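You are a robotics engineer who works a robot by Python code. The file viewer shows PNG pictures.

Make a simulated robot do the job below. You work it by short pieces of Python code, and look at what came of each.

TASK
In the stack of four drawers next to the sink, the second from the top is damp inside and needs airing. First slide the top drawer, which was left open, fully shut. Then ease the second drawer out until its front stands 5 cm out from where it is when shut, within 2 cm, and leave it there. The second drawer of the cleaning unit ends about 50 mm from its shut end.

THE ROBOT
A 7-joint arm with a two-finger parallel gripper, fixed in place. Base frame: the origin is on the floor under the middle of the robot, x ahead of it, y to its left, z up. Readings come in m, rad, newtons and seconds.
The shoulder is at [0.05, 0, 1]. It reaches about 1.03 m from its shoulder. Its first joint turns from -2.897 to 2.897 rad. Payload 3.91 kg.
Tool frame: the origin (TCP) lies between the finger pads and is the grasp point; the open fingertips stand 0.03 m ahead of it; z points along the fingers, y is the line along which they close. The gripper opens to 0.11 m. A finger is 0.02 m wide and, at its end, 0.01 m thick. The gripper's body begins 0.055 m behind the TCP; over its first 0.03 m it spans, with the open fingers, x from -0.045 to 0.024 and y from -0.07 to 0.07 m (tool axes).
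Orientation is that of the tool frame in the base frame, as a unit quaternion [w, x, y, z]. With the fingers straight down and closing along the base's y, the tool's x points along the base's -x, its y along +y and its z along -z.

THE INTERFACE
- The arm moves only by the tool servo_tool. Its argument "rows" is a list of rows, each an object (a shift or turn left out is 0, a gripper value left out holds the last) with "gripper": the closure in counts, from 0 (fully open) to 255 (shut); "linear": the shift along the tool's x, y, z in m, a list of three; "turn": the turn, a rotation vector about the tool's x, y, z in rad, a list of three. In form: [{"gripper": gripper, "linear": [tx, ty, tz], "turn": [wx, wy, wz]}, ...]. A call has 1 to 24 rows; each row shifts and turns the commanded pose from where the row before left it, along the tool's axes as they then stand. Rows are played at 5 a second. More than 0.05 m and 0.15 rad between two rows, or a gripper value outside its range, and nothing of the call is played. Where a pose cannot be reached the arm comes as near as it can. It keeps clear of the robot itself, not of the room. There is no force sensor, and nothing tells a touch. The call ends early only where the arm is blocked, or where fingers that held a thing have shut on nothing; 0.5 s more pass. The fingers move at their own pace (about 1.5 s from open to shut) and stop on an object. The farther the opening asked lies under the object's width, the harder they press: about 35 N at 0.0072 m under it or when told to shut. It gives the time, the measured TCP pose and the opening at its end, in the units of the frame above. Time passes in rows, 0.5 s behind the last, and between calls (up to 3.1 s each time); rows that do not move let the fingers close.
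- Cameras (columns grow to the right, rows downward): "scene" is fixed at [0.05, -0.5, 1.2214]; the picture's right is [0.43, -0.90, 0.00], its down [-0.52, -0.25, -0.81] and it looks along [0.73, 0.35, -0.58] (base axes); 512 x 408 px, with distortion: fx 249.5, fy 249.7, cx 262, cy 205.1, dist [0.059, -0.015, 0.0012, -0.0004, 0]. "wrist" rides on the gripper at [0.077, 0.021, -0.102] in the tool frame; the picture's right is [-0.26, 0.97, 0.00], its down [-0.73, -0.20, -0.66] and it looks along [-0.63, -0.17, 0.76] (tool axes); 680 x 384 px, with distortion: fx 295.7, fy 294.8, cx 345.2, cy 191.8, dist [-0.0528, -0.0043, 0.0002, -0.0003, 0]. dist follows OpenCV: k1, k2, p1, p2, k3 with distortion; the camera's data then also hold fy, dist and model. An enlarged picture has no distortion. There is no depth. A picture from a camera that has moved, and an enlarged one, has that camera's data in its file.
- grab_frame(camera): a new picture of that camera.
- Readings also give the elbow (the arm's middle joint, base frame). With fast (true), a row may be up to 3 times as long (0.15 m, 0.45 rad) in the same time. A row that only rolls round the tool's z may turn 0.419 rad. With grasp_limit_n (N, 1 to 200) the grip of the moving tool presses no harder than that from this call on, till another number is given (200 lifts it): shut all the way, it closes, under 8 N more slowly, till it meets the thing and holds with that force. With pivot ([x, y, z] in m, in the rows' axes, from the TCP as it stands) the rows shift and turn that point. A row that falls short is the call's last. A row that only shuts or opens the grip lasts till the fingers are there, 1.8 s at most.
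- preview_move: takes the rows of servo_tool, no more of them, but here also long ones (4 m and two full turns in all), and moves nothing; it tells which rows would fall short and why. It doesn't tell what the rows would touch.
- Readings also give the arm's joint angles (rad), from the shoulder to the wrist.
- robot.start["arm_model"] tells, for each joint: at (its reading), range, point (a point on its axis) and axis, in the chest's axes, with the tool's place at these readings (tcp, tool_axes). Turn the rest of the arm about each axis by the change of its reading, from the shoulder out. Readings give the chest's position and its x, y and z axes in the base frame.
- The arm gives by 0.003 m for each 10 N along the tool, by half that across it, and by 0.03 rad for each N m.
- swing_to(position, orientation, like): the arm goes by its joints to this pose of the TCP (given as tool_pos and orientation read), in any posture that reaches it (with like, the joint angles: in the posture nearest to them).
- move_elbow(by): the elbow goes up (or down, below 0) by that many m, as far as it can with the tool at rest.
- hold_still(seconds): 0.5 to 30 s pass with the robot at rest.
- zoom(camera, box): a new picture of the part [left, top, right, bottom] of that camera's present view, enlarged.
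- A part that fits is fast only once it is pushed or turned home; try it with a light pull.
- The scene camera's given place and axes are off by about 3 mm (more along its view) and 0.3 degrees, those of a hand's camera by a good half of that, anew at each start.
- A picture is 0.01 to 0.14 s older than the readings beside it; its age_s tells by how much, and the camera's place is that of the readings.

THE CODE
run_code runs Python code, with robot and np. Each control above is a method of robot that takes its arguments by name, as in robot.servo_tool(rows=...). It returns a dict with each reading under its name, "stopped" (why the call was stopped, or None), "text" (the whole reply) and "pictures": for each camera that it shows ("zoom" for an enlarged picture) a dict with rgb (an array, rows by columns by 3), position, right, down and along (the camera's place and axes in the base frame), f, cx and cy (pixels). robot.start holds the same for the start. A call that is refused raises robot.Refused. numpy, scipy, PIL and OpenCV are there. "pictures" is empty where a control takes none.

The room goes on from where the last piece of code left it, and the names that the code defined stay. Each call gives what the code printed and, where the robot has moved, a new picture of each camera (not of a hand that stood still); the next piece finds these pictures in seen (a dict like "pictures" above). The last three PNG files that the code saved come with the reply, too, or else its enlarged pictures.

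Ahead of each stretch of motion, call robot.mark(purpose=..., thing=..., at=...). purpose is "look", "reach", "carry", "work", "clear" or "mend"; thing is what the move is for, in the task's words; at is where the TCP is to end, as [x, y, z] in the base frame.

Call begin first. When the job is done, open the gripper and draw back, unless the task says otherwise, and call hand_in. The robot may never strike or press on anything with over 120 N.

Request:
begin()

```text
The code runs in /workdir/runs/start0.
time: 0.0
tool_pos: [0.5976, -0.042, 1.0017]
orientation: [0.0, 0.0, 1.0, 0.0]
gripper_width: 0.11
joint angles: [0.052, 0.361, -0.031, 1.749, 0.014, 1.031, -0.089]
elbow: [0.2346, -0.0122, 1.3831]
chest position: [0.0005, -0.0004, 0.9998]
chest axes: [[1.0, -0.0004, -0.0001], [0.0004, 1.0, 0.0], [0.0001, 0.0, 1.0]]
at 0 s; pictures: scene, wrist
```

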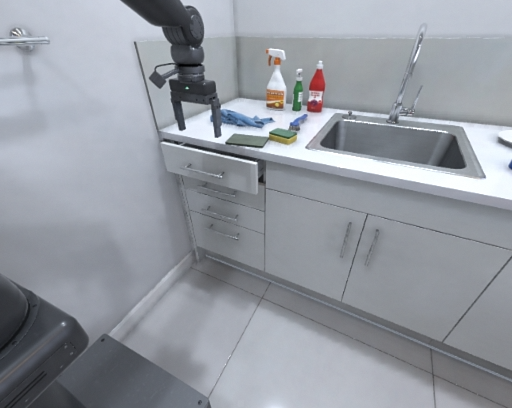

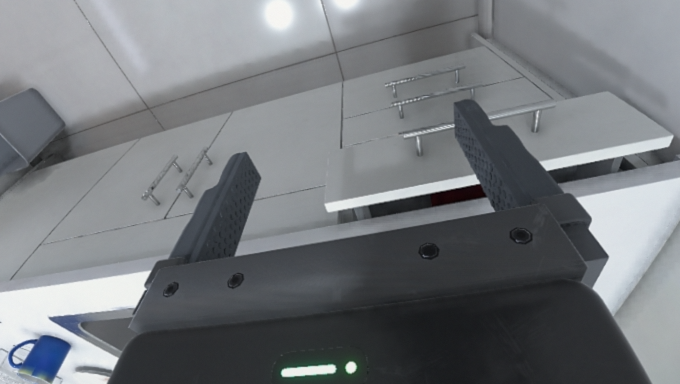

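```python
import cv2
from PIL import Image
print({k:(v if k!='pictures' else None) for k,v in robot.start.items()})
for c,p in robot.start['pictures'].items():
    print(c,{k:v for k,v in p.items() if k!='rgb'})
z1=robot.zoom(camera='scene',box=[150,120,290,270])
print(z1['text'])
print({k:(v if k!='rgb' else v.shape) for k,v in z1['pictures']['zoom'].items()})
z2=robot.zoom(camera='wrist',box=[310,20,680,240])
print({k:(v if k!='rgb' else v.shape) for k,v in z2['pictures']['zoom'].items()})
```

```text
{'stopped': None, 'text': 'time: 0.0\ntool_pos: [0.5976, -0.042, 1.0017]\norientation: [0.0, 0.0, 1.0, 0.0]\ngripper_width: 0.11\njoint angles: [0.052, 0.361, -0.031, 1.749, 0.014, 1.031, -0.089]\nelbow: [0.2346, -0.0122, 1.3831]\nchest position: [0.0005, -0.0004, 0.9998]\nchest axes: [[1.0, -0.0004, -0.0001], [0.0004, 1.0, 0.0], [0.0001, 0.0, 1.0]]', 'time': 0.0, 'tool_pos': [0.5976, -0.042, 1.0017], 'orientation': [0.0, 0.0, 1.0, 0.0], 'gripper_width': 0.11, 'joint angles': [0.052, 0.361, -0.031, 1.749, 0.014, 1.031, -0.089], 'elbow': [0.2346, -0.0122, 1.3831], 'chest position': [0.0005, -0.0004, 0.9998], 'chest axes': [[1.0, -0.0004, -0.0001], [0.0004, 1.0, 0.0], [0.0001, 0.0, 1.0]], 'pictures': None, 'arm_model': {'at': [0.05201, 0.36146, -0.03194, 1.74812, 0.01326, 1.03236, -0.08831], 'range': [[-2.86234, 2.86234], [-1.46608, 2.05949], [-2.56563, 2.56563], [0.03491, 2.56563], [-2.86234, 2.86234], [-2.00713, 2.00713], [-3.00197, 3.00197]], 'point': [[0.0499, 0.0, -0.1798], [0.0499, 0.0, 0.0002], [0.0944, -0.0023, 0.1181], [0.2351, -0.0109, 0.3791], [0.3648, -0.0219, 0.3475], [0.5975, -0.0426, 0.208], [0.5975, -0.0426, 0.138]], 'axis': [[0.0001, 0.0, -1.0], [0.052, 0.9986, 0.0], [0.353, -0.0184, 0.9354], [0.0818, 0.9966, -0.0113], [0.8552, -0.076, -0.5127], [0.0885, 0.9961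, 0.0001], [0.0001, 0.0001, -1.0]], 'slides': [False, False, False, False, False, False, False], 'tcp': [0.5975, -0.0426, 0.003], 'tool_axes': [[-1.0, 0.0004, -0.0001], [0.0004, 1.0, 0.0001], [0.0001, 0.0001, -1.0]]}}
scene {'position': array([ 0.05  , -0.5   ,  1.2214]), 'right': array([ 0.4337, -0.9011,  0.    ]), 'down': array([-0.5238, -0.2521, -0.8137]), 'along': array([ 0.7332,  0.3529, -0.5813]), 'f': 249.5, 'cx': 262.0, 'cy': 205.1, 'fy': 249.7, 'dist': array([ 0.059 , -0.015 ,  0.0012, -0.0004,  0.    ]), 'model': 'radial', 'age_s': 0.089}
wrist {'position': array([ 0.5204, -0.0233,  1.1038]), 'right': array([2.594e-01, 9.658e-01, 4.000e-04]), 'down': array([ 0.7297, -0.1963,  0.6549]), 'along': array([ 0.6326, -0.1695, -0.7557]), 'f': 295.7, 'cx': 345.2, 'cy': 191.8, 'fy': 294.8, 'dist': array([-0.0528, -0.0043,  0.0002, -0.0003,  0.    ]), 'model': 'radial', 'age_s': 0.02}
2.75 times; it has an f, cx and cy of its own
{'position': array([ 0.05  , -0.5   ,  1.2214]), 'right': array([ 0.4337, -0.9011,  0.    ]), 'down': array([-0.5238, -0.2521, -0.8137]), 'along': array([ 0.7332,  0.3529, -0.5813]), 'f': 685.8, 'cx': 369.6, 'cy': 232.2, 'age_s': 0.089, 'rgb': (410, 512, 3)}
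{'position': array([ 0.5204, -0.0233,  1.1038]), 'right': array([2.594e-01, 9.658e-01, 4.000e-04]), 'down': array([ 0.7297, -0.1963,  0.6549]), 'along': array([ 0.6326, -0.1695, -0.7557]), 'f': 449.7, 'cx': 72.2, 'cy': 303.6, 'age_s': 0.02, 'rgb': (385, 680, 3)}
at 0 s; pictures: 002_zoom.png, 003_zoom.png
```

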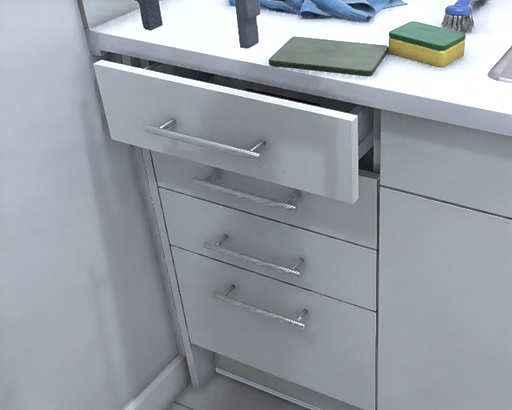

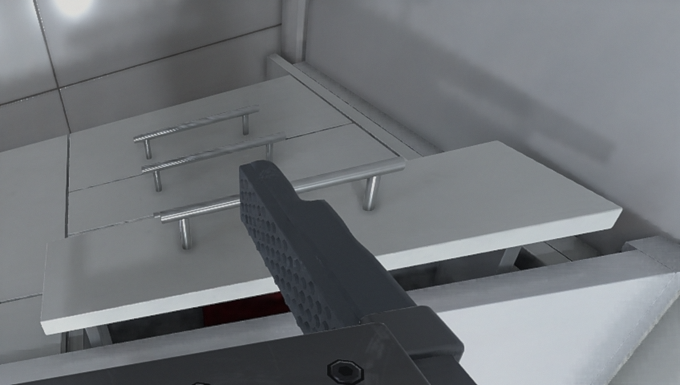

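```python
Z={}
def zz(name,cam,box,scale=2):
    r=robot.zoom(camera=cam,box=box)['pictures']['zoom']; Z[name]=r
    im=cv2.resize(r['rgb'],None,fx=scale,fy=scale,interpolation=cv2.INTER_CUBIC)
    Image.fromarray(im).save(name+'.png'); r['s']=scale
    print(name,r['f'],r['cx'],r['cy'],im.shape)
    return r
zz('sA','scene',[155,130,275,226])
zz('wA','wrist',[375,55,575,168])
zz('wB','wrist',[310,60,680,240])
```

```text
sA 1069.0 454.8 320.0 (820, 1024, 3)
wA 940.9 -93.5 460.9 (770, 1360, 3)
wB 484.6 58.2 271.4 (770, 1360, 3)
at 0 s; pictures: sA.png, wA.png, wB.png
```

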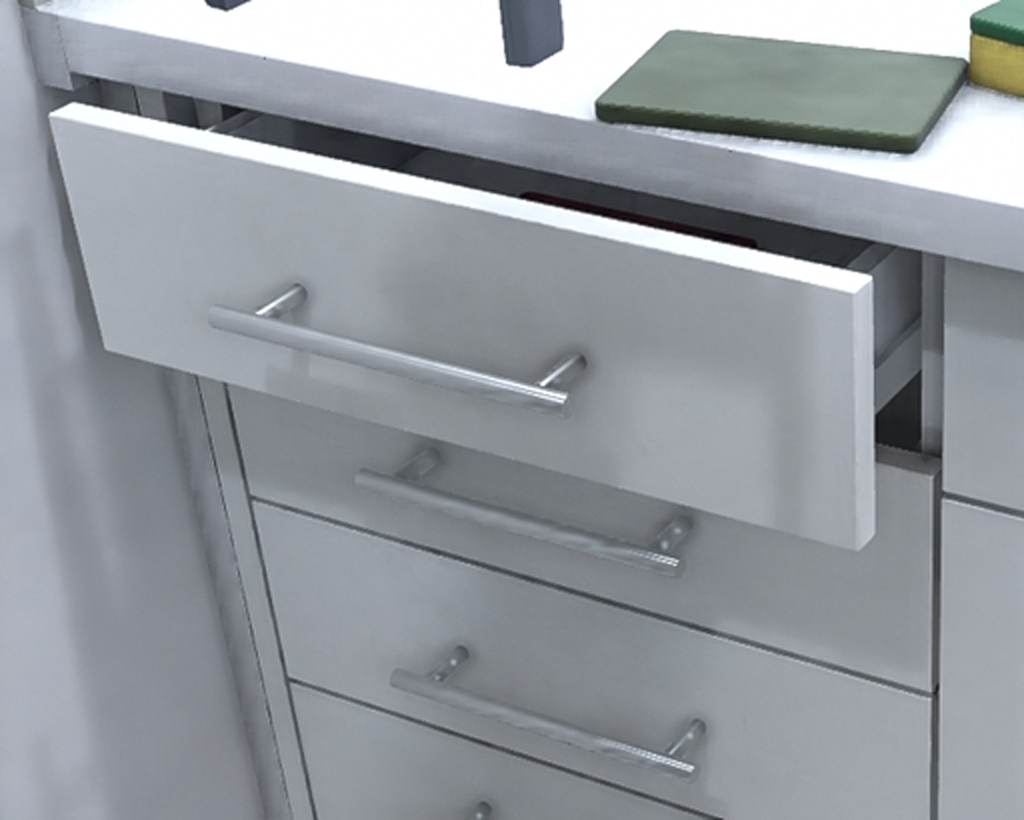

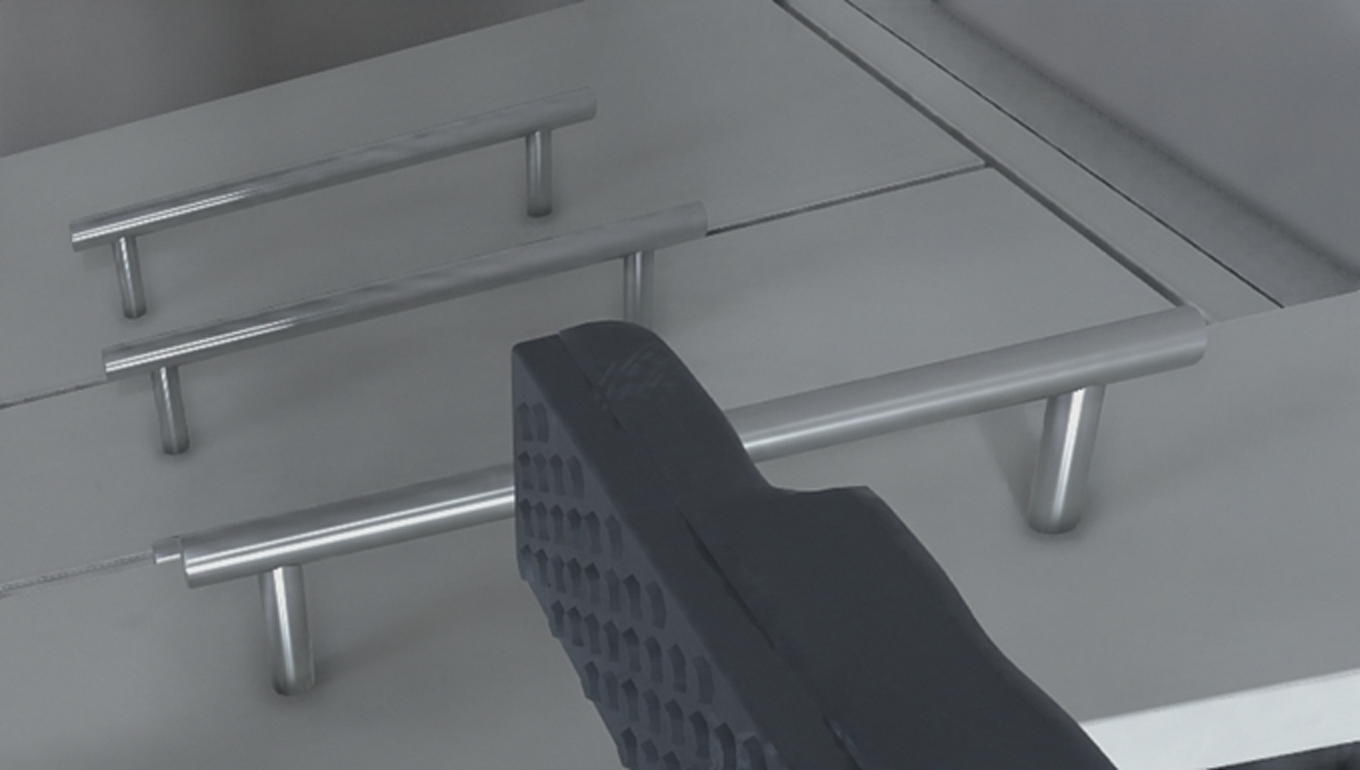

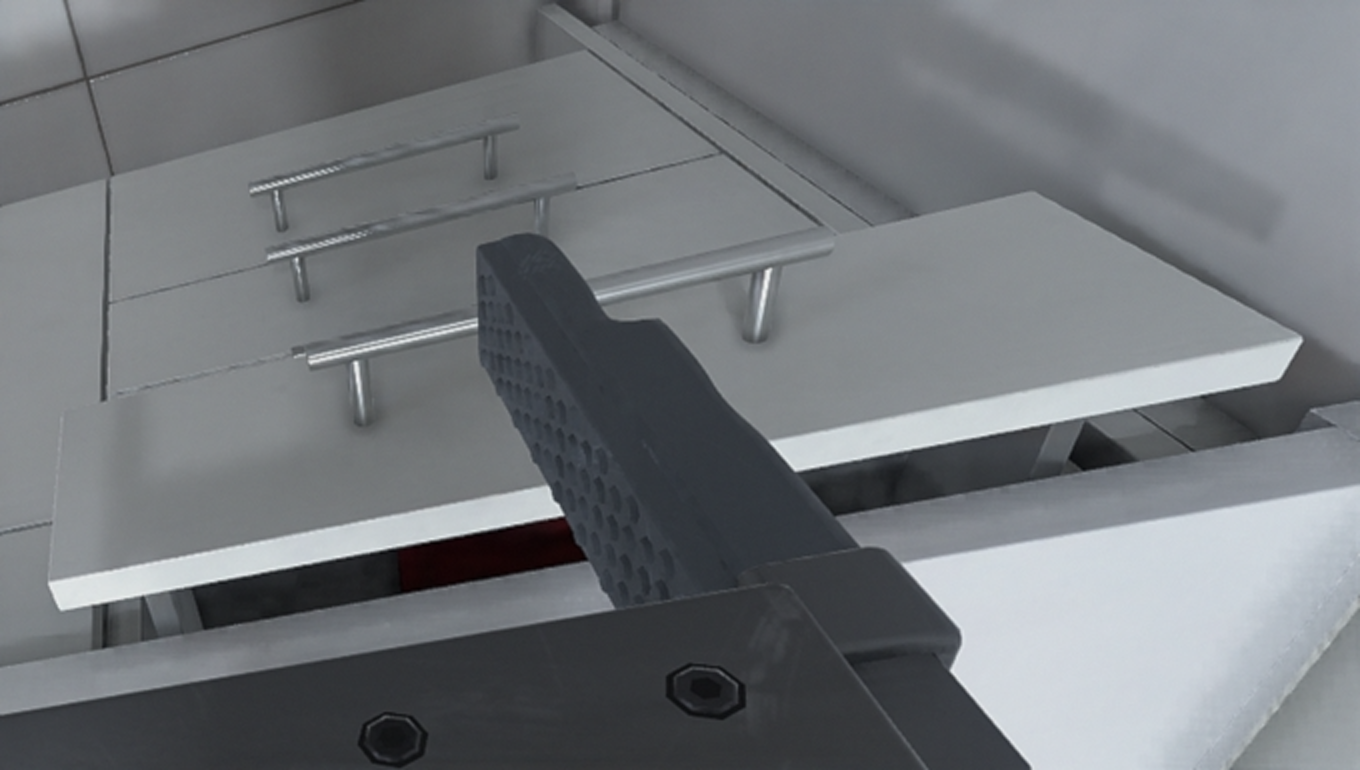

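```python
def ray(p,u,v):
    s=p.get('s',1)
    u=(u+0.5)/s-0.5; v=(v+0.5)/s-0.5
    if 'dist' in p:
        K=np.array([[p['f'],0,p['cx']],[0,p['fy'],p['cy']],[0,0,1]])
        x,y=cv2.undistortPoints(np.array([[[u,v]]],float),K,np.array(p['dist']))[0,0]
    else:
        x=(u-p['cx'])/p['f']; y=(v-p['cy'])/p['f']
    d=np.array(p['along'])+x*np.array(p['right'])+y*np.array(p['down'])
    return np.array(p['position']),d/np.linalg.norm(d)
def tri(*rs):
    A=np.zeros((3,3));b=np.zeros(3)
    for o,d in rs:
        M=np.eye(3)-np.outer(d,d);A+=M;b+=M@o
    P=np.linalg.solve(A,b)
    return P,[float(np.linalg.norm(np.cross(P-o,d))) for o,d in rs]
def proj(p,P):
    q=np.array(P)-p['position'];z=q@p['along'];s=p.get('s',1)
    return np.array([(p['f']*(q@p['right'])/z+p['cx']+0.5)*s-0.5,(p['f']*(q@p['down'])/z+p['cy']+0.5)*s-0.5])
np.set_printoptions(precision=4,suppress=True)
pts={
'front TL':(('sA',50,114),('wB',1302,337)),
'front TR':(('sA',856,293),('wB',49,581)),
'back TR':(('sA',872,277),('wB',60,610)),
'back TL':(('sA',74,102),('wB',1279,379)),
'front BL':(('sA',105,348),('wB',1033,192)),
'front BR':(('sA',859,550),('wB',63,410)),
'h1 L':(('sA',212,316),('wA',1204,332)),
'h1 R':(('sA',565,403),('wA',184,563)),
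'h1 postL':(('sA',298,294),('wA',1053,518)),
'h1 postR':(('sA',578,363),('wA',294,683)),
'h3 L':(('sA',394,678),('wA',705,218)),
'h3 R':(('sA',692,772),('wA',105,365)),
'h3 postR':(('sA',698,727),('wA',176,446)),
'h2 R':(('sA',677,567),('wA',155,555)),
'3/4 L':(('sA',289,680),('wA',988,165)),
'2/3 R':(('sA',933,695),('wB',108,394)),
}
T={}
for k,(a,b) in pts.items():
    P,e=tri(ray(Z[a[0]],*a[1:]),ray(Z[b[0]],*b[1:]));T[k]=P;print(k,P,np.round(e,4))
```

```text
front TL [0.7678 0.3082 0.8241] [0.0022 0.0022]
front TR [ 0.7786 -0.1221  0.8137] [0.0024 0.0024]
back TR [ 0.7946 -0.1222  0.8145] [0.002 0.002]
back TL [0.7833 0.3076 0.825 ] [0.0021 0.0021]
front BL [0.7734 0.3162 0.6922] [0.0022 0.0022]
front BR [ 0.7788 -0.1217  0.6846] [0.0018 0.0018]
h1 L [0.7358 0.1981 0.7544] [0.0016 0.0016]
h1 R [ 0.7356 -0.0001  0.7551] [0.0003 0.0003]
h1 postL [0.7709 0.1753 0.7553] [0.0013 0.0013]
h1 postR [0.7752 0.0196 0.7512] [0.0001 0.0001]
h3 L [0.8193 0.2018 0.4823] [0.0009 0.0009]
h3 R [0.8186 0.002  0.483 ] [0.0004 0.0004]
h3 postR [0.8575 0.0215 0.48  ] [0. 0.]
h2 R [0.8156 0.0006 0.6191] [0.0005 0.0005]
3/4 L [0.8577 0.3232 0.416 ] [0.001 0.001]
2/3 R [ 0.8601 -0.1213  0.5457] [0.0024 0.0024]
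at 0 s; pictures: none, as the robot has not moved
```

```python
from scipy.spatial.transform import Rotation as Rot, Slerp
def q2R(q): return Rot.from_quat([q[1],q[2],q[3],q[0]]).as_matrix()
def R2q(R):
    q=Rot.from_matrix(R).as_quat();return [q[3],q[0],q[1],q[2]]
def Rt(tilt,side):
    z=np.array([np.cos(tilt),0,-np.sin(tilt)]);x=np.array([0,side,0.]);return np.c_[x,np.cross(z,x),z]
def rows_from(P0,R0,poses):
    rows=[];P=np.array(P0);R=R0
    for P1,R1,g in poses:
        r={'linear':(R.T@(np.array(P1)-P)).tolist(),'turn':Rot.from_matrix(R.T@R1).as_rotvec().tolist()}
        if g is not None:r['gripper']=int(g)
        rows.append(r);P=np.array(P1);R=R1
    return rows
P0=np.array(robot.start['tool_pos']);R0=q2R(robot.start['orientation'])
for tilt in (0,15,25):
  for side in (1,-1):
    R1=Rt(np.radians(tilt),side);P1=np.array([0.67,0.10,0.755])
    sl=Slerp([0,1],Rot.from_matrix([R0,R1]));n=18
    poses=[(P0+(P1-P0)*t,sl(t).as_matrix(),None) for t in np.arange(1,n+1)/n]
    poses+=[([0.83,0.1,0.755],R1,None),([0.76,0.1,0.755],R1,None),([0.76,0.1,0.62],R1,None),([0.82,0.1,0.62],R1,None),([0.68,0.1,0.62],R1,None)]
    r=robot.preview_move(rows=rows_from(P0,R0,poses));print(tilt,side,r['text'])
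zz('sR','scene',[195,135,275,185]);zz('wR','wrist',[400,160,540,240]);
```

```text
0 1 every row is in reach
0 -1 every row is in reach
15 1 every row is in reach
15 -1 every row is in reach
25 1 every row is in reach
25 -1 every row is in reach
sR 1603.8 428.6 493.3 (820, 1024, 3)
wR 1380.7 -255.7 152.7 (770, 1360, 3)
at 0 s; pictures: scene, wrist, sR.png, wR.png
```

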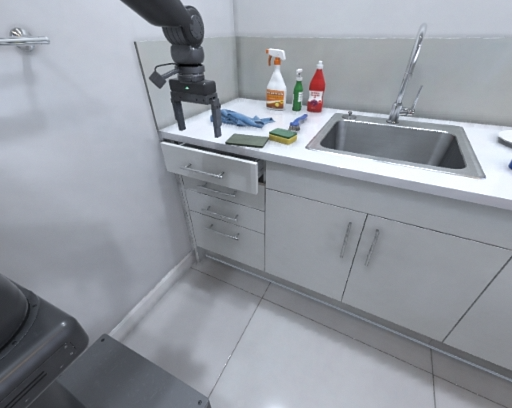

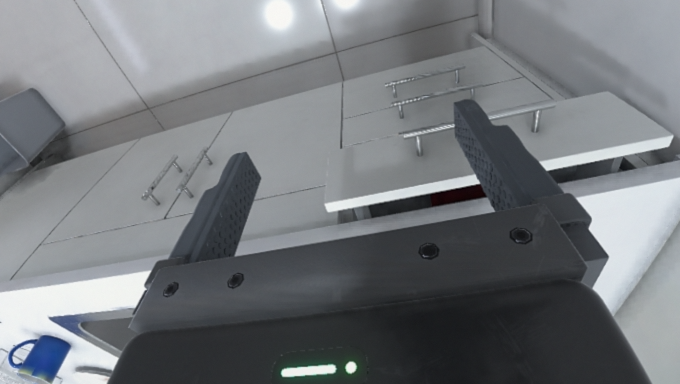

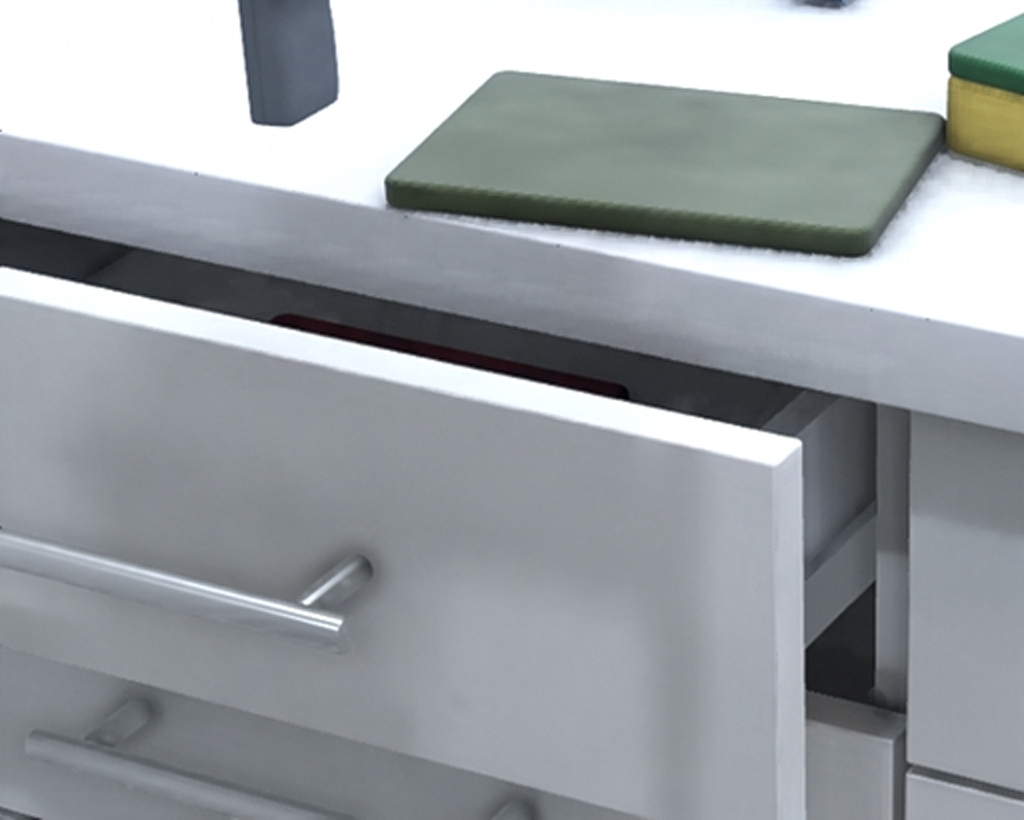

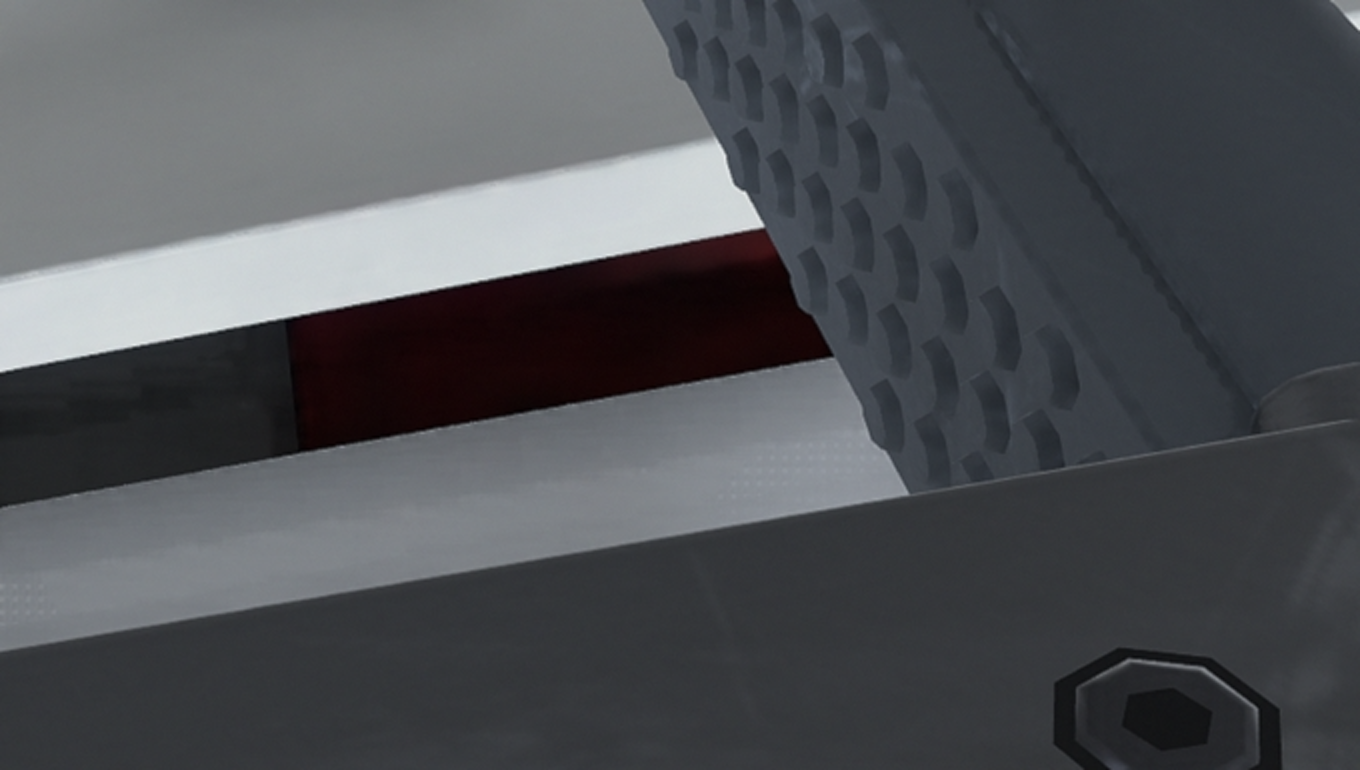

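```python
M=robot.start['arm_model'];ch=np.array(robot.start['chest position'])
def fk(q):
    R=np.eye(3);t=np.zeros(3);ax=[];pt=[]
    for i in range(7):
        a=R@np.array(M['axis'][i]);p=R@np.array(M['point'][i])+t;ax.append(a);pt.append(p+ch)
        Ri=Rot.from_rotvec(a/np.linalg.norm(a)*(q[i]-M['at'][i])).as_matrix()
        R=Ri@R;t=Ri@(t-p)+p
    P=R@np.array(M['tcp'])+t+ch
    J=np.array([np.r_[np.cross(a,P-p),a] for a,p in zip(ax,pt)]).T
    return P,R@np.array(M['tool_axes']).T,J,pt
def ik(q,P1,R1):
    q=np.array(q,float)
    for _ in range(100):
        P,R,J,_p=fk(q);e=np.r_[P1-P,Rot.from_matrix(R1@R.T).as_rotvec()]
        if np.linalg.norm(e)<1e-5:break
        q+=J.T@np.linalg.solve(J@J.T+1e-4*np.eye(6),e)
    return q
for tilt in (0,15):
  for side in (1,-1):
    R1=Rt(np.radians(tilt),side);P1=np.array([0.67,0.10,0.755])
    sl=Slerp([0,1],Rot.from_matrix([R0,R1]));n=18;q=M['at'];print(tilt,side)
    for i,t in enumerate(np.arange(1,n+1)/n):
        q=ik(q,P0+(P1-P0)*t,sl(t).as_matrix())
        if i%3==2:print('  ',np.round(q,2),fk(q)[3][3],fk(q)[3][5])
    for P in ([0.83,0.1,0.755],[0.76,0.1,0.62],[0.82,0.1,0.62],[0.66,0.1,0.62]):
        q=ik(q,np.array(P),R1);print(' >',np.round(q,2),fk(q)[3][3])
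```

```text
0 1
   [ 0.13  0.35  0.03  1.9   0.3   0.7  -0.11] [ 0.232  -0.023   1.3801] [ 0.5651 -0.0547  1.1573]
   [ 0.35  0.4   0.28  2.06  0.78  0.35 -0.4 ] [ 0.2407 -0.0588  1.372 ] [ 0.5297 -0.0548  1.0925]
   [ 1.06  1.01  1.26  2.18  0.92 -0.42 -0.76] [ 0.2609 -0.2986  1.2115] [ 0.4972 -0.0393  1.015 ]
   [ 1.08  1.51  1.35  2.24  0.35 -0.82 -0.48] [ 0.2839 -0.3514  1.0164] [ 0.4729 -0.0074  0.9293]
   [ 1.04  1.89  1.32  2.2  -0.15 -1.04 -0.31] [ 0.2849 -0.321   0.8578] [0.4612 0.04   0.8407]
   [ 0.97  2.2   1.31  2.06 -0.63 -1.15 -0.1 ] [ 0.271  -0.2519  0.743 ] [0.465 0.1   0.755]
 > [ 0.68  2.14  1.57  1.58 -0.56 -0.9  -0.01] [ 0.3505 -0.1931  0.7746]
 > [ 0.81  2.36  1.41  1.56 -0.9  -0.88  0.16] [ 0.2805 -0.1834  0.6974]
 > [ 0.65  2.31  1.52  1.36 -0.89 -0.81  0.25] [ 0.3207 -0.1564  0.7161]
 > [ 1.1   2.48  1.19  1.83 -0.97 -0.92  0.02] [ 0.1955 -0.2044  0.6604]
0 -1
   [-0.09  0.35 -0.07  1.91 -0.26  0.68  0.01] [0.231  0.0139 1.381 ] [0.5651 0.0181 1.1573]
   [-0.41  0.41 -0.32  2.05 -0.75  0.35  0.39] [0.2396 0.0679 1.3708] [0.5297 0.0655 1.0925]
   [-1.2   1.1  -1.31  2.16 -1.12 -0.4   1.09] [0.2227 0.3387 1.1824] [0.4971 0.0974 1.015 ]
   [-1.32  1.59 -1.4   2.2  -0.52 -0.63  0.8 ] [0.1932 0.3963 0.9844] [0.4728 0.1128 0.9293]
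   [-1.41  2.04 -1.41  2.17 -0.08 -0.67  0.71] [0.147  0.361  0.8049] [0.4612 0.1127 0.8407]
   [-1.52  2.49 -1.44  2.06  0.33 -0.54  0.62] [0.1029 0.2487 0.6636] [0.465 0.1   0.755]
 > [-0.96  2.42 -1.91  1.58  0.32 -0.42  0.6 ] [0.2445 0.2137 0.6927]
 > [-1.15  2.75 -1.87  1.56  0.57 -0.17  0.63] [0.1551 0.1409 0.6165]
 > [-0.81  2.69 -2.2   1.36  0.66 -0.12  0.55] [0.214  0.1264 0.6324]
 > [-1.81  2.78 -1.27  1.83  0.44 -0.19  0.8 ] [0.0554 0.1408 0.6025]
15 1
   [ 0.1   0.36  0.01  1.88  0.24  0.74 -0.04] [ 0.2359 -0.0184  1.3785] [ 0.5719 -0.0486  1.1598]
   [ 0.22  0.4   0.15  2.02  0.58  0.41 -0.14] [ 0.2452 -0.0373  1.3724] [ 0.5425 -0.0444  1.1019]
   [ 0.8   0.67  0.91  2.13  1.05 -0.15 -0.57] [ 0.2679 -0.1804  1.3135] [ 0.5139 -0.0275  1.0347]
   [ 0.97  1.19  1.23  2.2   0.58 -0.71 -0.29] [ 0.3057 -0.3039  1.1439] [0.4902 0.0029 0.961 ]
   [ 0.91  1.52  1.23  2.2   0.19 -1.06 -0.05] [ 0.3368 -0.31    1.0093] [0.4753 0.0461 0.8842]
   [ 0.82  1.77  1.2   2.11 -0.15 -1.32  0.14] [ 0.3563 -0.2736  0.9012] [0.472  0.1    0.8081]
 > [ 0.64  1.75  1.31  1.63 -0.05 -1.01  0.13] [ 0.404  -0.2138  0.9137]
 > [ 0.69  1.96  1.16  1.65 -0.33 -1.06  0.26] [ 0.3678 -0.2171  0.8259]
 > [ 0.6   1.95  1.21  1.45 -0.3  -0.94  0.28] [ 0.3898 -0.1868  0.8326]
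 > [ 0.83  2.    1.05  1.92 -0.42 -1.24  0.22] [ 0.3278 -0.254   0.8084]
15 -1
   [-0.06  0.36 -0.05  1.89 -0.21  0.72 -0.06] [0.235  0.0093 1.3792] [0.5719 0.012  1.1598]
   [-0.27  0.4  -0.19  2.01 -0.56  0.41  0.14] [0.2446 0.0459 1.3717] [0.5425 0.0551 1.1018]
   [-0.87  0.64 -0.83  2.11 -1.05 -0.02  0.65] [0.25   0.189  1.3198] [0.5138 0.0856 1.0347]
   [-1.2   1.24 -1.26  2.17 -0.67 -0.53  0.55] [0.2294 0.3603 1.1257] [0.4902 0.1025 0.961 ]
   [-1.29  1.64 -1.31  2.17 -0.26 -0.75  0.39] [0.2024 0.3913 0.9622] [0.4753 0.1066 0.8842]
   [-1.36  1.99 -1.32  2.11  0.11 -0.84  0.26] [0.1682 0.363  0.821 ] [0.472 0.1   0.808]
 > [-1.01  1.95 -1.49  1.63  0.02 -0.67  0.26] [0.2902 0.3088 0.8423]
 > [-1.18  2.23 -1.38  1.65  0.35 -0.58  0.22] [0.2126 0.2879 0.7381]
 > [-1.01  2.2  -1.49  1.45  0.33 -0.52  0.19] [0.2635 0.2648 0.7505]
 > [-1.47  2.28 -1.2   1.92  0.39 -0.64  0.31] [0.1178 0.3034 0.7151]
at 0 s; pictures: none, as the robot has not moved
```

```python
def ik6(q,P1,R1):
    q=np.array(q,float);idx=[0,1,3,4,5,6]
    for _ in range(300):
        P,R,J,_p=fk(q);e=np.r_[P1-P,Rot.from_matrix(R1@R.T).as_rotvec()]
        if np.linalg.norm(e)<1e-5:break
        J=J[:,idx];d=J.T@np.linalg.solve(J@J.T+1e-4*np.eye(6),e);q[idx]+=d*min(1,0.2/np.abs(d).max())
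    return q,np.linalg.norm(e)
for tilt in (0,10,20):
  for side in (1,-1):
    R1=Rt(np.radians(tilt),side);print(tilt,side)
    q=[-0.2,0.8,0,2,0,-1.2,side*1.5]
    for P in ([0.68,0.1,0.755],[0.83,0.1,0.755],[0.76,0.1,0.62],[0.82,0.1,0.62],[0.66,0.1,0.62]):
        q,e=ik6(q,np.array(P),R1);print(' >',np.round(q,2),round(e,5),fk(q)[3][3])
```

```text
0 1
 > [-0.23  1.1   0.    2.03  0.23 -1.56  1.57] 0.0 [0.4324 0.0899 1.1546]
 > [-0.17  1.2   0.    1.58  0.18 -1.22  1.51] 0.0 [0.4501 0.0694 1.1157]
 > [-0.2   1.45  0.    1.56  0.2  -1.44  1.54] 1e-05 [0.464  0.0819 1.0112]
 > [-0.18  1.5   0.    1.36  0.18 -1.29  1.52] 0.0 [0.4657 0.0735 0.9923]
 > [-0.24  1.42  0.    1.83  0.24 -1.68  1.6 ] 0.0 [0.4593 0.1011 1.022 ]
0 -1
 > [-0.23  1.1   0.    2.03  0.23 -1.56 -1.57] 0.0 [0.4324 0.09   1.1546]
 > [-0.17  1.2   0.    1.58  0.18 -1.22 -1.64] 0.0 [0.4501 0.0695 1.1157]
 > [-0.2   1.45  0.    1.56  0.2  -1.44 -1.6 ] 1e-05 [0.464  0.0819 1.0112]
 > [-0.18  1.5   0.    1.36  0.18 -1.29 -1.62] 0.0 [0.4657 0.0735 0.9923]
 > [-0.24  1.42  0.    1.83  0.24 -1.68 -1.54] 0.0 [0.4593 0.1011 1.022 ]
10 1
 > [-0.23  1.02  0.    2.07  0.23 -1.34  1.56] 1e-05 [0.4181 0.0859 1.1879]
 > [-0.17  1.13  0.    1.62  0.2  -1.01  1.49] 0.0 [0.4408 0.0675 1.1448]
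 > [-0.2   1.37  0.    1.63  0.2  -1.25  1.54] 1e-05 [0.4619 0.081  1.0455]
 > [-0.18  1.41  0.    1.43  0.19 -1.1   1.51] 0.0 [0.465  0.0729 1.0264]
 > [-0.24  1.34  0.    1.9   0.24 -1.49  1.59] 0.0 [0.4562 0.0995 1.0576]
10 -1
 > [-0.23  1.02  0.    2.07  0.23 -1.34 -1.58] 0.0 [0.4181 0.086  1.1879]
 > [-0.17  1.13  0.    1.62  0.2  -1.01 -1.65] 0.0 [0.4408 0.0675 1.1448]
 > [-0.2   1.37  0.    1.63  0.2  -1.25 -1.6 ] 1e-05 [0.4619 0.081  1.0455]
 > [-0.18  1.41  0.    1.43  0.19 -1.1  -1.63] 0.0 [0.465  0.073  1.0263]
 > [-0.24  1.34  0.    1.9   0.24 -1.49 -1.55] 0.0 [0.4562 0.0996 1.0576]
20 1
 > [-0.23  0.93  0.    2.09  0.24 -1.11  1.54] 1e-05 [0.4026 0.0806 1.2176]
 > [-0.17  1.07  0.    1.63  0.23 -0.78  1.47] 0.0 [0.4316 0.0648 1.1687]
 > [-0.19  1.3   0.    1.66  0.21 -1.04  1.53] 0.0 [0.4577 0.0787 1.0763]
 > [-0.17  1.34  0.    1.47  0.21 -0.9   1.5 ] 0.0 [0.4624 0.0713 1.0556]
 > [-0.24  1.26  0.    1.94  0.23 -1.28  1.58] 0.0 [0.4507 0.096  1.0918]
20 -1
 > [-0.23  0.93  0.    2.09  0.24 -1.11 -1.6 ] 0.0 [0.4026 0.0806 1.2176]
 > [-0.17  1.07  0.    1.63  0.23 -0.78 -1.67] 0.0 [0.4316 0.0648 1.1687]
 > [-0.19  1.3   0.    1.66  0.21 -1.04 -1.61] 0.0 [0.4577 0.0787 1.0763]
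 > [-0.17  1.34  0.    1.47  0.21 -0.9  -1.64] 0.0 [0.4624 0.0713 1.0556]
 > [-0.24  1.26  0.    1.94  0.23 -1.28 -1.56] 0.0 [0.4507 0.096  1.0918]
at 0 s; pictures: none, as the robot has not moved
```

```python
RH=Rt(0,1)
def ease(n,a=0.2):
    t=(np.arange(n)+0.5)/n;v=np.minimum(1,np.minimum(t,1-t)/a);return np.cumsum(v)/v.sum()
def Rp(t): return Rot.from_rotvec([0,-np.pi/2*t,0]).as_matrix()@R0@Rot.from_rotvec([0,0,sg*np.pi/2*t]).as_matrix()
for sg in (1,-1):
    if np.allclose(Rp(1),RH,atol=1e-3):break
print(sg,Rp(1))
P1=np.array([0.675,0.10,0.755])
ts=ease(20)
poses=[(P0+(P1-P0)*t,Rp(t),round(150*t)) for t in ts]
rows=rows_from(P0,R0,poses)
print(max(np.linalg.norm(r['turn']) for r in rows),max(np.linalg.norm(r['linear']) for r in rows))
q=M['at']
for P,R,g in poses:
    q=ik(q,P,R);w=0.11*(1-g/255)/2+0.01
    print(np.round(q,2),max((P+R@np.array([sx*.01,sy*w,0.03]))[0] for sx in(-1,1) for sy in (-1,1)).round(3))
print(robot.preview_move(rows=rows)['text'])
```

```text
1 [[-0.  0.  1.]
 [ 1.  0.  0.]
 [-0.  1. -0.]]
0.13881220129992994 0.018436509507292916
[ 0.05  0.36 -0.03  1.76  0.01  1.01 -0.07] 0.609
[ 0.04  0.35 -0.04  1.79  0.02  0.95 -0.04] 0.615
[ 0.02  0.34 -0.04  1.83  0.03  0.86  0.03] 0.623
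[ 0.    0.34 -0.06  1.89  0.04  0.72  0.12] 0.634
[-0.03  0.33 -0.07  1.95  0.06  0.56  0.22] 0.646
[-0.06  0.34 -0.08  2.02  0.08  0.4   0.31] 0.657
[-0.08  0.35 -0.09  2.07  0.12  0.23  0.38] 0.667
[-0.09  0.38 -0.07  2.12  0.18  0.05  0.44] 0.675
[-0.04  0.41  0.    2.17  0.24 -0.13  0.48] 0.681
[ 0.02  0.46  0.1   2.2   0.26 -0.31  0.56] 0.687
[ 0.06  0.52  0.17  2.23  0.25 -0.5   0.65] 0.691
[ 0.09  0.6   0.22  2.24  0.24 -0.69  0.75] 0.695
[ 0.1   0.68  0.26  2.24  0.22 -0.87  0.84] 0.697
[ 0.11  0.77  0.29  2.23  0.2  -1.04  0.93] 0.699
[ 0.11  0.87  0.32  2.2   0.17 -1.21  1.01] 0.701
[ 0.12  0.96  0.34  2.16  0.13 -1.36  1.09] 0.702
[ 0.11  1.05  0.35  2.12  0.09 -1.48  1.16] 0.703
[ 0.11  1.11  0.36  2.08  0.06 -1.56  1.21] 0.704
[ 0.11  1.15  0.36  2.05  0.04 -1.6   1.23] 0.705
[ 0.11  1.16  0.36  2.04  0.04 -1.62  1.24] 0.705
every row is in reach
at 0 s; pictures: scene, wrist
```

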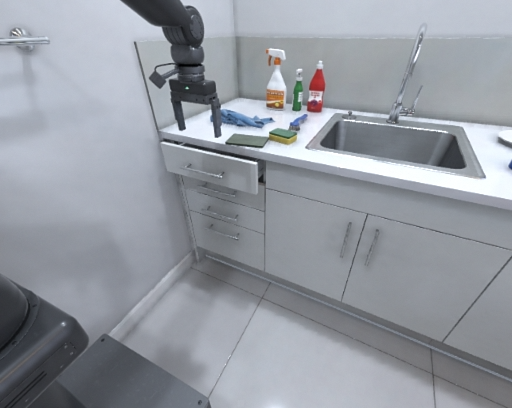

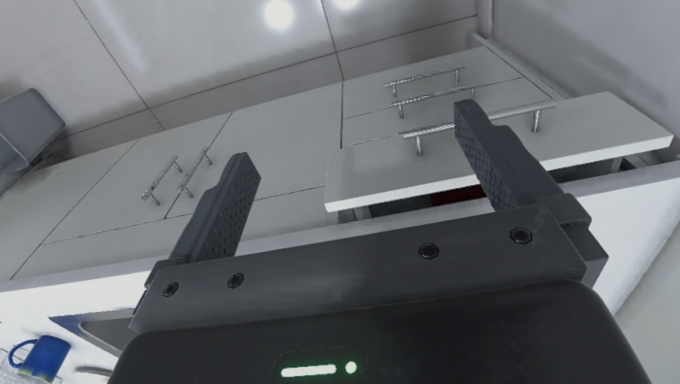

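```python
robot.mark(purpose='reach',thing='top drawer',at=P1.tolist())
r=robot.servo_tool(rows=rows);print(r['text'],r['stopped'])
cmdP,cmdR=P1.copy(),RH.copy()
```

```text
time: 4.4
tool_pos: [0.6761, 0.0991, 0.7547]
orientation: [0.5, 0.502, 0.499, 0.499]
gripper_width: 0.0462
joint angles: [0.101, 1.154, 0.349, 2.04, 0.045, -1.614, 1.255]
elbow: [0.4497, -0.0288, 1.137]
joints allow a turn about the tool's z of: [2.967, -5.934]
chest position: [0.0005, -0.0004, 0.9998]
chest axes: [[1.0, -0.0004, -0.0001], [0.0004, 1.0, 0.0], [0.0001, 0.0, 1.0]] None
at 4 s; pictures: scene, wrist
```

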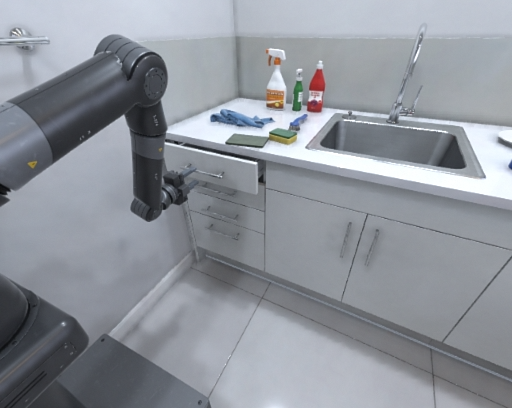

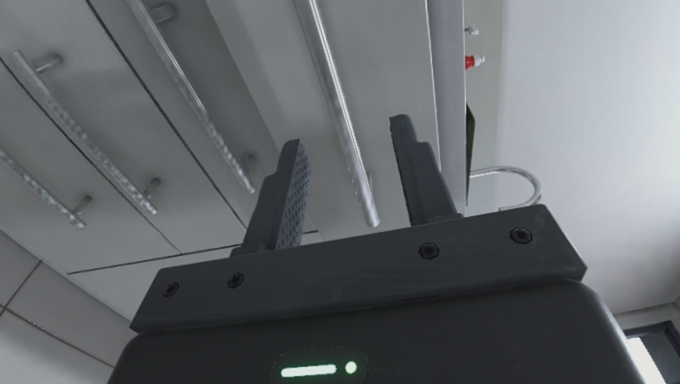

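```python
W1=seen['wrist']
zz('w1A','wrist',[0,0,400,250]);zz('w1B','wrist',[130,130,390,260]);zz('s1','scene',[185,165,275,245])
for k in ['h1 R','h2 R','h3 R','h3 L','h3 postR','2/3 R']:print(k,proj(Z['w1A'],T[k]),proj(Z['w1B'],T[k]))
```

```text
w1A 386.4 543.0 299.7 (770, 1360, 3)
w1B 750.9 565.6 184.0 (770, 1360, 3)
s1 1280.6 419.2 205.5 (820, 1024, 3)
h1 R [1167.6889  681.5565] [1289.4763  527.1849]
h2 R [828.5948 596.1358] [630.5069 361.185 ]
h3 R [550.719  649.3449] [ 90.5044 464.5874]
h3 L [ 54.6695 160.9374] [-873.4798 -484.5461]
h3 postR [559.4963 563.1299] [107.5616 297.0439]
2/3 R [831.5125 725.7917] [636.177  613.1482]
at 4 s; pictures: w1A.png, w1B.png, s1.png
```

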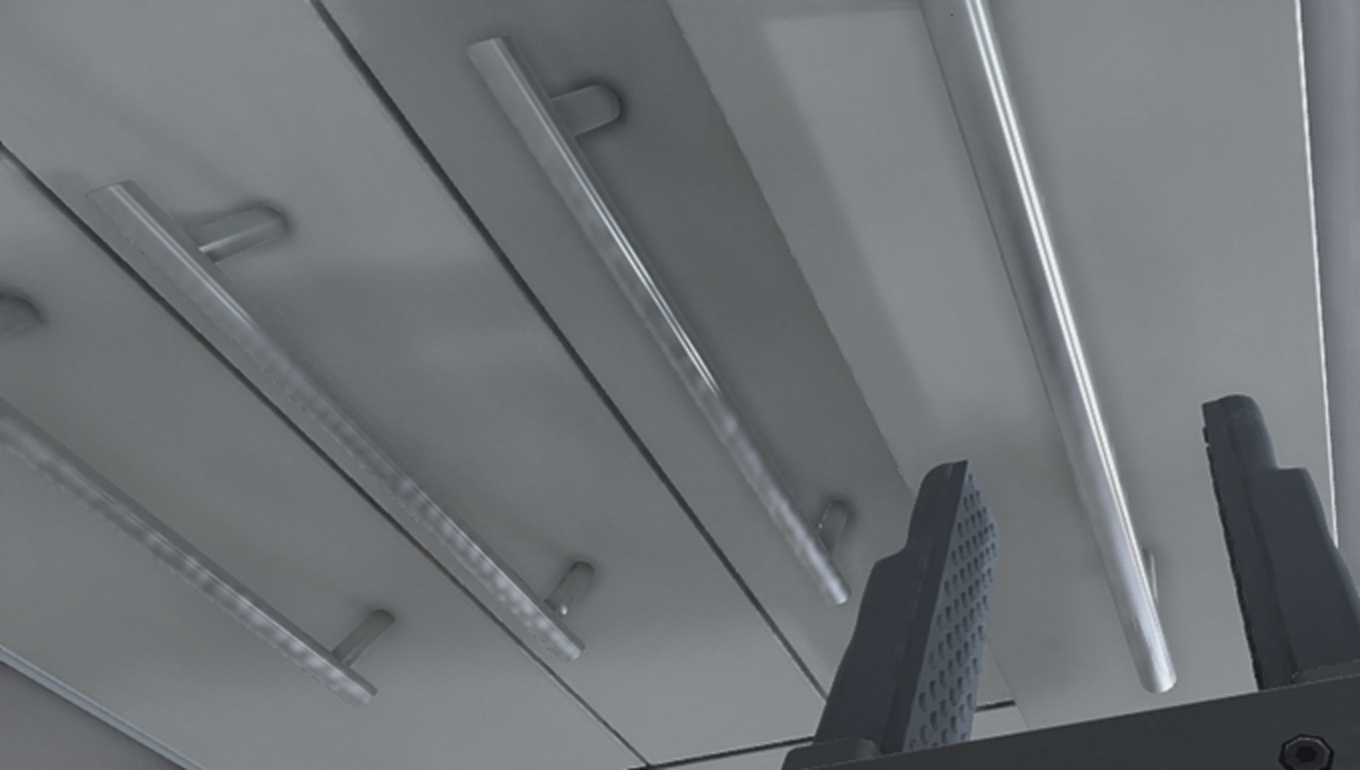

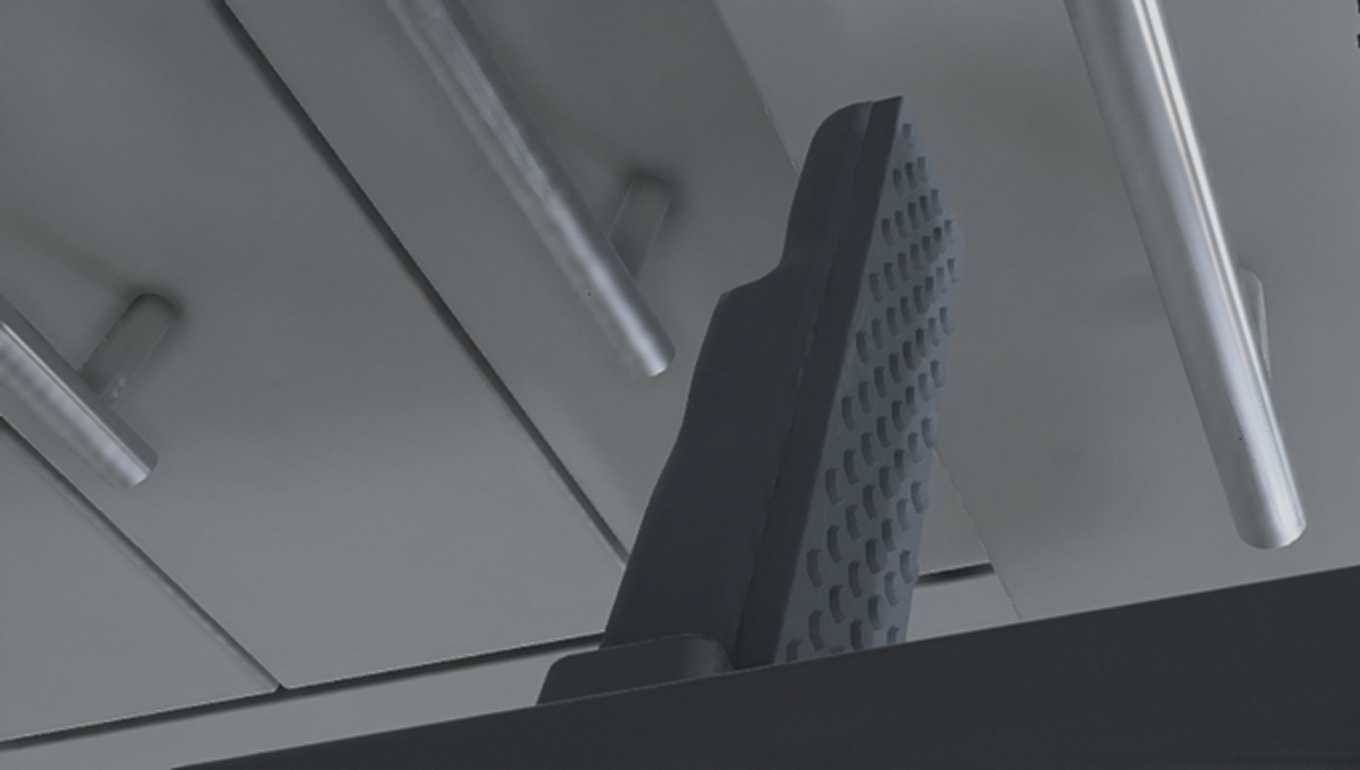

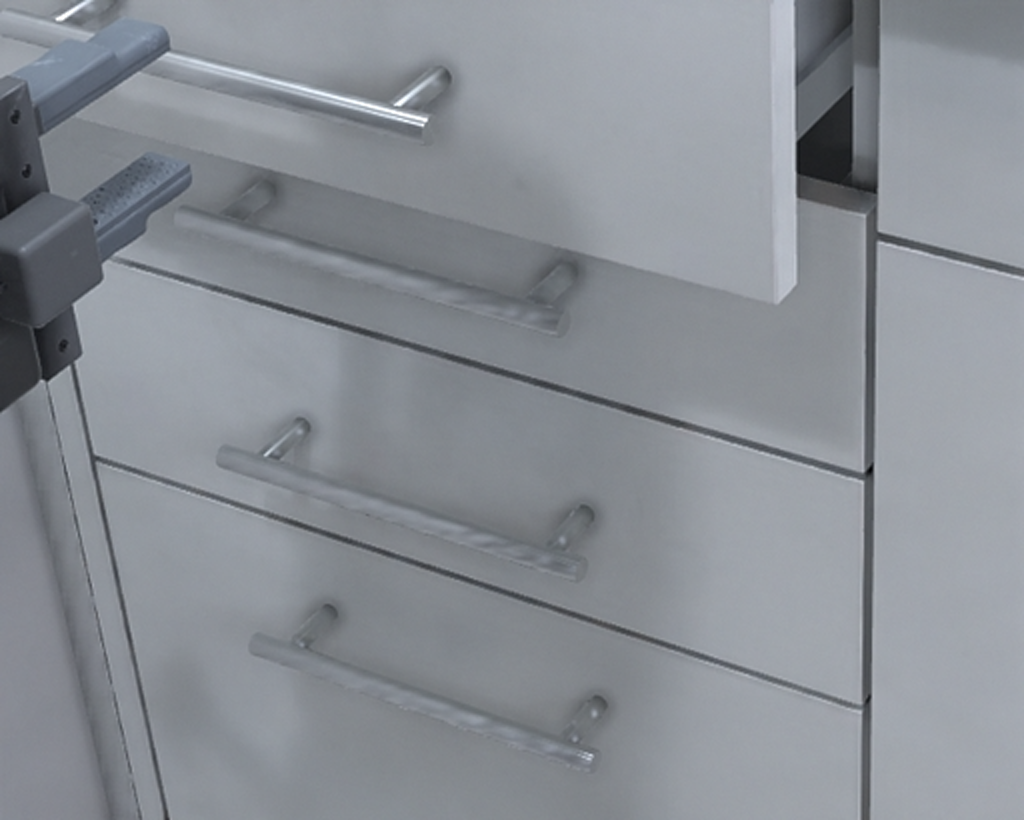

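```python
obs={
'h1 R':[('s1',428,130),('wA',184,563),('w1B',1271,530)],
'h2 R':[('s1',564,323),('wA',155,556),('w1B',654,362)],
'h2 L':[('s1',178,216),('w1A',486,45)],
'h3 R':[('s1',581,570),('wA',105,365),('w1B',135,472)],
'h3 L':[('s1',221,456),('wA',705,218),('w1A',111,188)],
'h4 R':[('s1',593,760),('wA',72,236),('w1A',365,696)],
'h3 postR':[('s1',583,516),('wA',176,446),('w1B',157,309)],
'h3 postL':[('s1',301,427),('w1A',268,220)],
'h2 postR':[('s1',567,269),('w1B',651,190)],
'h2 postL':[('s1',265,189),('w1A',600,104)],
'h4 postR':[('s1',595,706),('wA',135,311),('w1A',383,617)],
'3/4 R':[('s1',864,705),('wB',109,302),('w1B',279,687)],
}
for k,o in obs.items():
    rs=[ray(Z[a[0]],*a[1:]) for a in o]
    P,e=tri(*rs);print(k,P,np.round(e,4),'| wrist only',tri(*rs[1:])[0] if len(rs)>2 else None)
print(Z['w1A']['position'],Z['w1A']['along'])
```

```text
h1 R [ 0.7367 -0.0002  0.7527] [0.0004 0.0006 0.0009] | wrist only [ 0.737  -0.0005  0.7523]
h2 R [ 0.815  -0.0009  0.622 ] [0.0019 0.002  0.0019] | wrist only [0.8123 0.0009 0.6254]
h2 L [0.8066 0.1918 0.6276] [0.0002 0.0002] | wrist only None
h3 R [ 0.8162 -0.001   0.4891] [0.0033 0.0025 0.0035] | wrist only [0.8123 0.0013 0.4978]
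h3 L [0.8134 0.1947 0.4932] [0.004  0.0026 0.0036] | wrist only [0.8087 0.1925 0.5039]
h4 R [ 0.8168 -0.0004  0.3718] [0.004  0.0027 0.0048] | wrist only [0.8118 0.0022 0.386 ]
h3 postR [0.8521 0.0185 0.4894] [0.004  0.0023 0.0039] | wrist only [0.8479 0.0204 0.4984]
h3 postL [0.8491 0.1742 0.4919] [0.0027 0.0027] | wrist only None
h2 postR [0.8527 0.0182 0.622 ] [0.0011 0.0011] | wrist only None
h2 postL [0.8462 0.1738 0.6248] [0. 0.] | wrist only None
h4 postR [0.8526 0.0187 0.3712] [0.005  0.0029 0.0051] | wrist only [0.8468 0.0208 0.3864]
3/4 R [ 0.8568 -0.1226  0.4202] [0.0028 0.0042 0.004 ] | wrist only [ 0.8504 -0.1167  0.4317]
[0.5736 0.1752 0.776 ] [ 0.7533 -0.6356 -0.1691]
at 4 s; pictures: none, as the robot has not moved
```

```python
from scipy.optimize import least_squares
allobs={k:list(v) for k,v in obs.items()}
for k in ['front TL','front TR','front BL','front BR','h1 L','h1 postL','h1 postR','3/4 L','2/3 R']:allobs[k]=list(pts[k])
grp={'sA':'s','s1':'s','wA':'w0','wB':'w0','w1A':'w1','w1B':'w1'}
names=['xf','yc','yaw','so','hl','pl','hw','z1','z2','z3','z4','op','zt','zb','z23','z34']
x0=np.array([.852,.098,0,.037,.098,.078,.22,.753,.622,.49,.37,.08,.818,.688,.552,.42])
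def model(k,m):
    a,b=k.split()
    if a[0]=='h':
        z=m['z'+a[1]];s=1 if b[-1]=='L' else -1;dx=-m['op'] if a=='h1' else 0
        if b.startswith('post'):y=s*m['pl']
        else:y=s*m['hl'];dx-=m['so']
    elif a=='front':dx=-m['op'];z=m['zt'] if b[0]=='T' else m['zb'];y=m['hw']*(1 if b[1]=='L' else -1)
    else:dx=0;z=m['z'+a[0]+a[2]];y=m['hw']*(1 if b=='L' else -1)
    c,s=np.cos(m['yaw']),np.sin(m['yaw'])
    return np.array([m['xf']+c*dx-s*y,m['yc']+s*dx+c*y,z])
def res(x):
    m=dict(zip(names,x));e=x[len(names):].reshape(4,6);out=[]
    for k,o in allobs.items():
        P=model(k,m)
        for a in o:
            p=Z[a[0]];o_,d=ray(p,*a[1:]);C=np.c_[p['right'],p['down'],p['along']];g=grp[a[0]]
            ee=e[0] if g=='s' else e[1]+e[2 if g=='w0' else 3]
            o_=o_+C@ee[:3];d=Rot.from_rotvec(C@ee[3:]).apply(d)
            v=(P-o_)/np.linalg.norm(P-o_);out+=list((v-d)/0.0012)
    sig=np.array([[.003,.003,.005,.004,.004,.004],[.0017,.0017,.003,.003,.003,.003],[.001]*3+[.003]*3,[.001]*3+[.003]*3])
    return np.r_[out,(e/sig).ravel()]
s=least_squares(res,np.r_[x0,np.zeros(24)],loss='soft_l1',f_scale=2)
sd=np.sqrt(np.diag(np.linalg.inv(s.jac.T@s.jac)))
for n_,v,d in zip(names,s.x,sd):print(n_,round(v,4),round(d,4))
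print(s.x[len(names):].reshape(4,6),s.cost)
```

```text
xf 0.8561 0.0024
yc 0.0973 0.0021
yaw 0.0021 0.0026
so 0.0375 0.0004
hl 0.1001 0.0006
pl 0.0802 0.0005
hw 0.222 0.0013
z1 0.7489 0.0021
z2 0.6151 0.0026
z3 0.4815 0.0032
z4 0.3624 0.004
op 0.0804 0.0008
zt 0.8139 0.002
zb 0.6856 0.0024
z23 0.5484 0.0031
z34 0.4152 0.0036
[[-0.0004  0.0017  0.007  -0.0002  0.0019 -0.0024]
 [-0.0025 -0.0007 -0.0054 -0.0034 -0.0017 -0.0025]
 [-0.0007  0.0002 -0.0001 -0.0007 -0.0001 -0.0028]
 [-0.0001 -0.0005 -0.0004 -0.0024 -0.0016  0.0002]] 36.623718681191605
at 4 s; pictures: none, as the robot has not moved
```

```python
def play(pl,**kw):
    global cmdP
    rows=rows_from(cmdP,RH,[(p,RH,g) for p,g in pl])
    r=robot.servo_tool(rows=rows,**kw);cmdP=np.array(pl[-1][0],float)
    print(r['text'],'\nstopped',r['stopped'],'cmd',cmdP);return r
robot.mark(purpose='work',thing='top drawer',at=[0.827,0.098,0.751])
xs=[.685,.702,.719,.733,.742,.749,.757,.767,.777,.787,.797,.806,.813,.818,.822,.825,.827]
pl=[([x,0.10-0.001*min(1,(i+1)/2),0.755-0.004*min(1,(i+1)/2)],None) for i,x in enumerate(xs)]
r=play(pl)
zz('s2','scene',[180,135,290,225]);
```

```text
time: 8.1
tool_pos: [0.8263, 0.0976, 0.7506]
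orientation: [0.501, 0.501, 0.499, 0.5]
gripper_width: 0.046
joint angles: [0.087, 1.246, 0.344, 1.592, 0.028, -1.257, 1.237]
elbow: [0.461, -0.0251, 1.097]
joints allow a turn about the tool's z of: [2.793, -5.934]
chest position: [0.0004, -0.0004, 0.9998]
chest axes: [[1.0, -0.0004, 0.0], [0.0004, 1.0, 0.0], [0.0, 0.0, 1.0]] 
stopped None cmd [0.827 0.099 0.751]
s2 1140.2 378.1 318.7 (820, 1024, 3)
at 8 s; pictures: scene, wrist, s2.png
```

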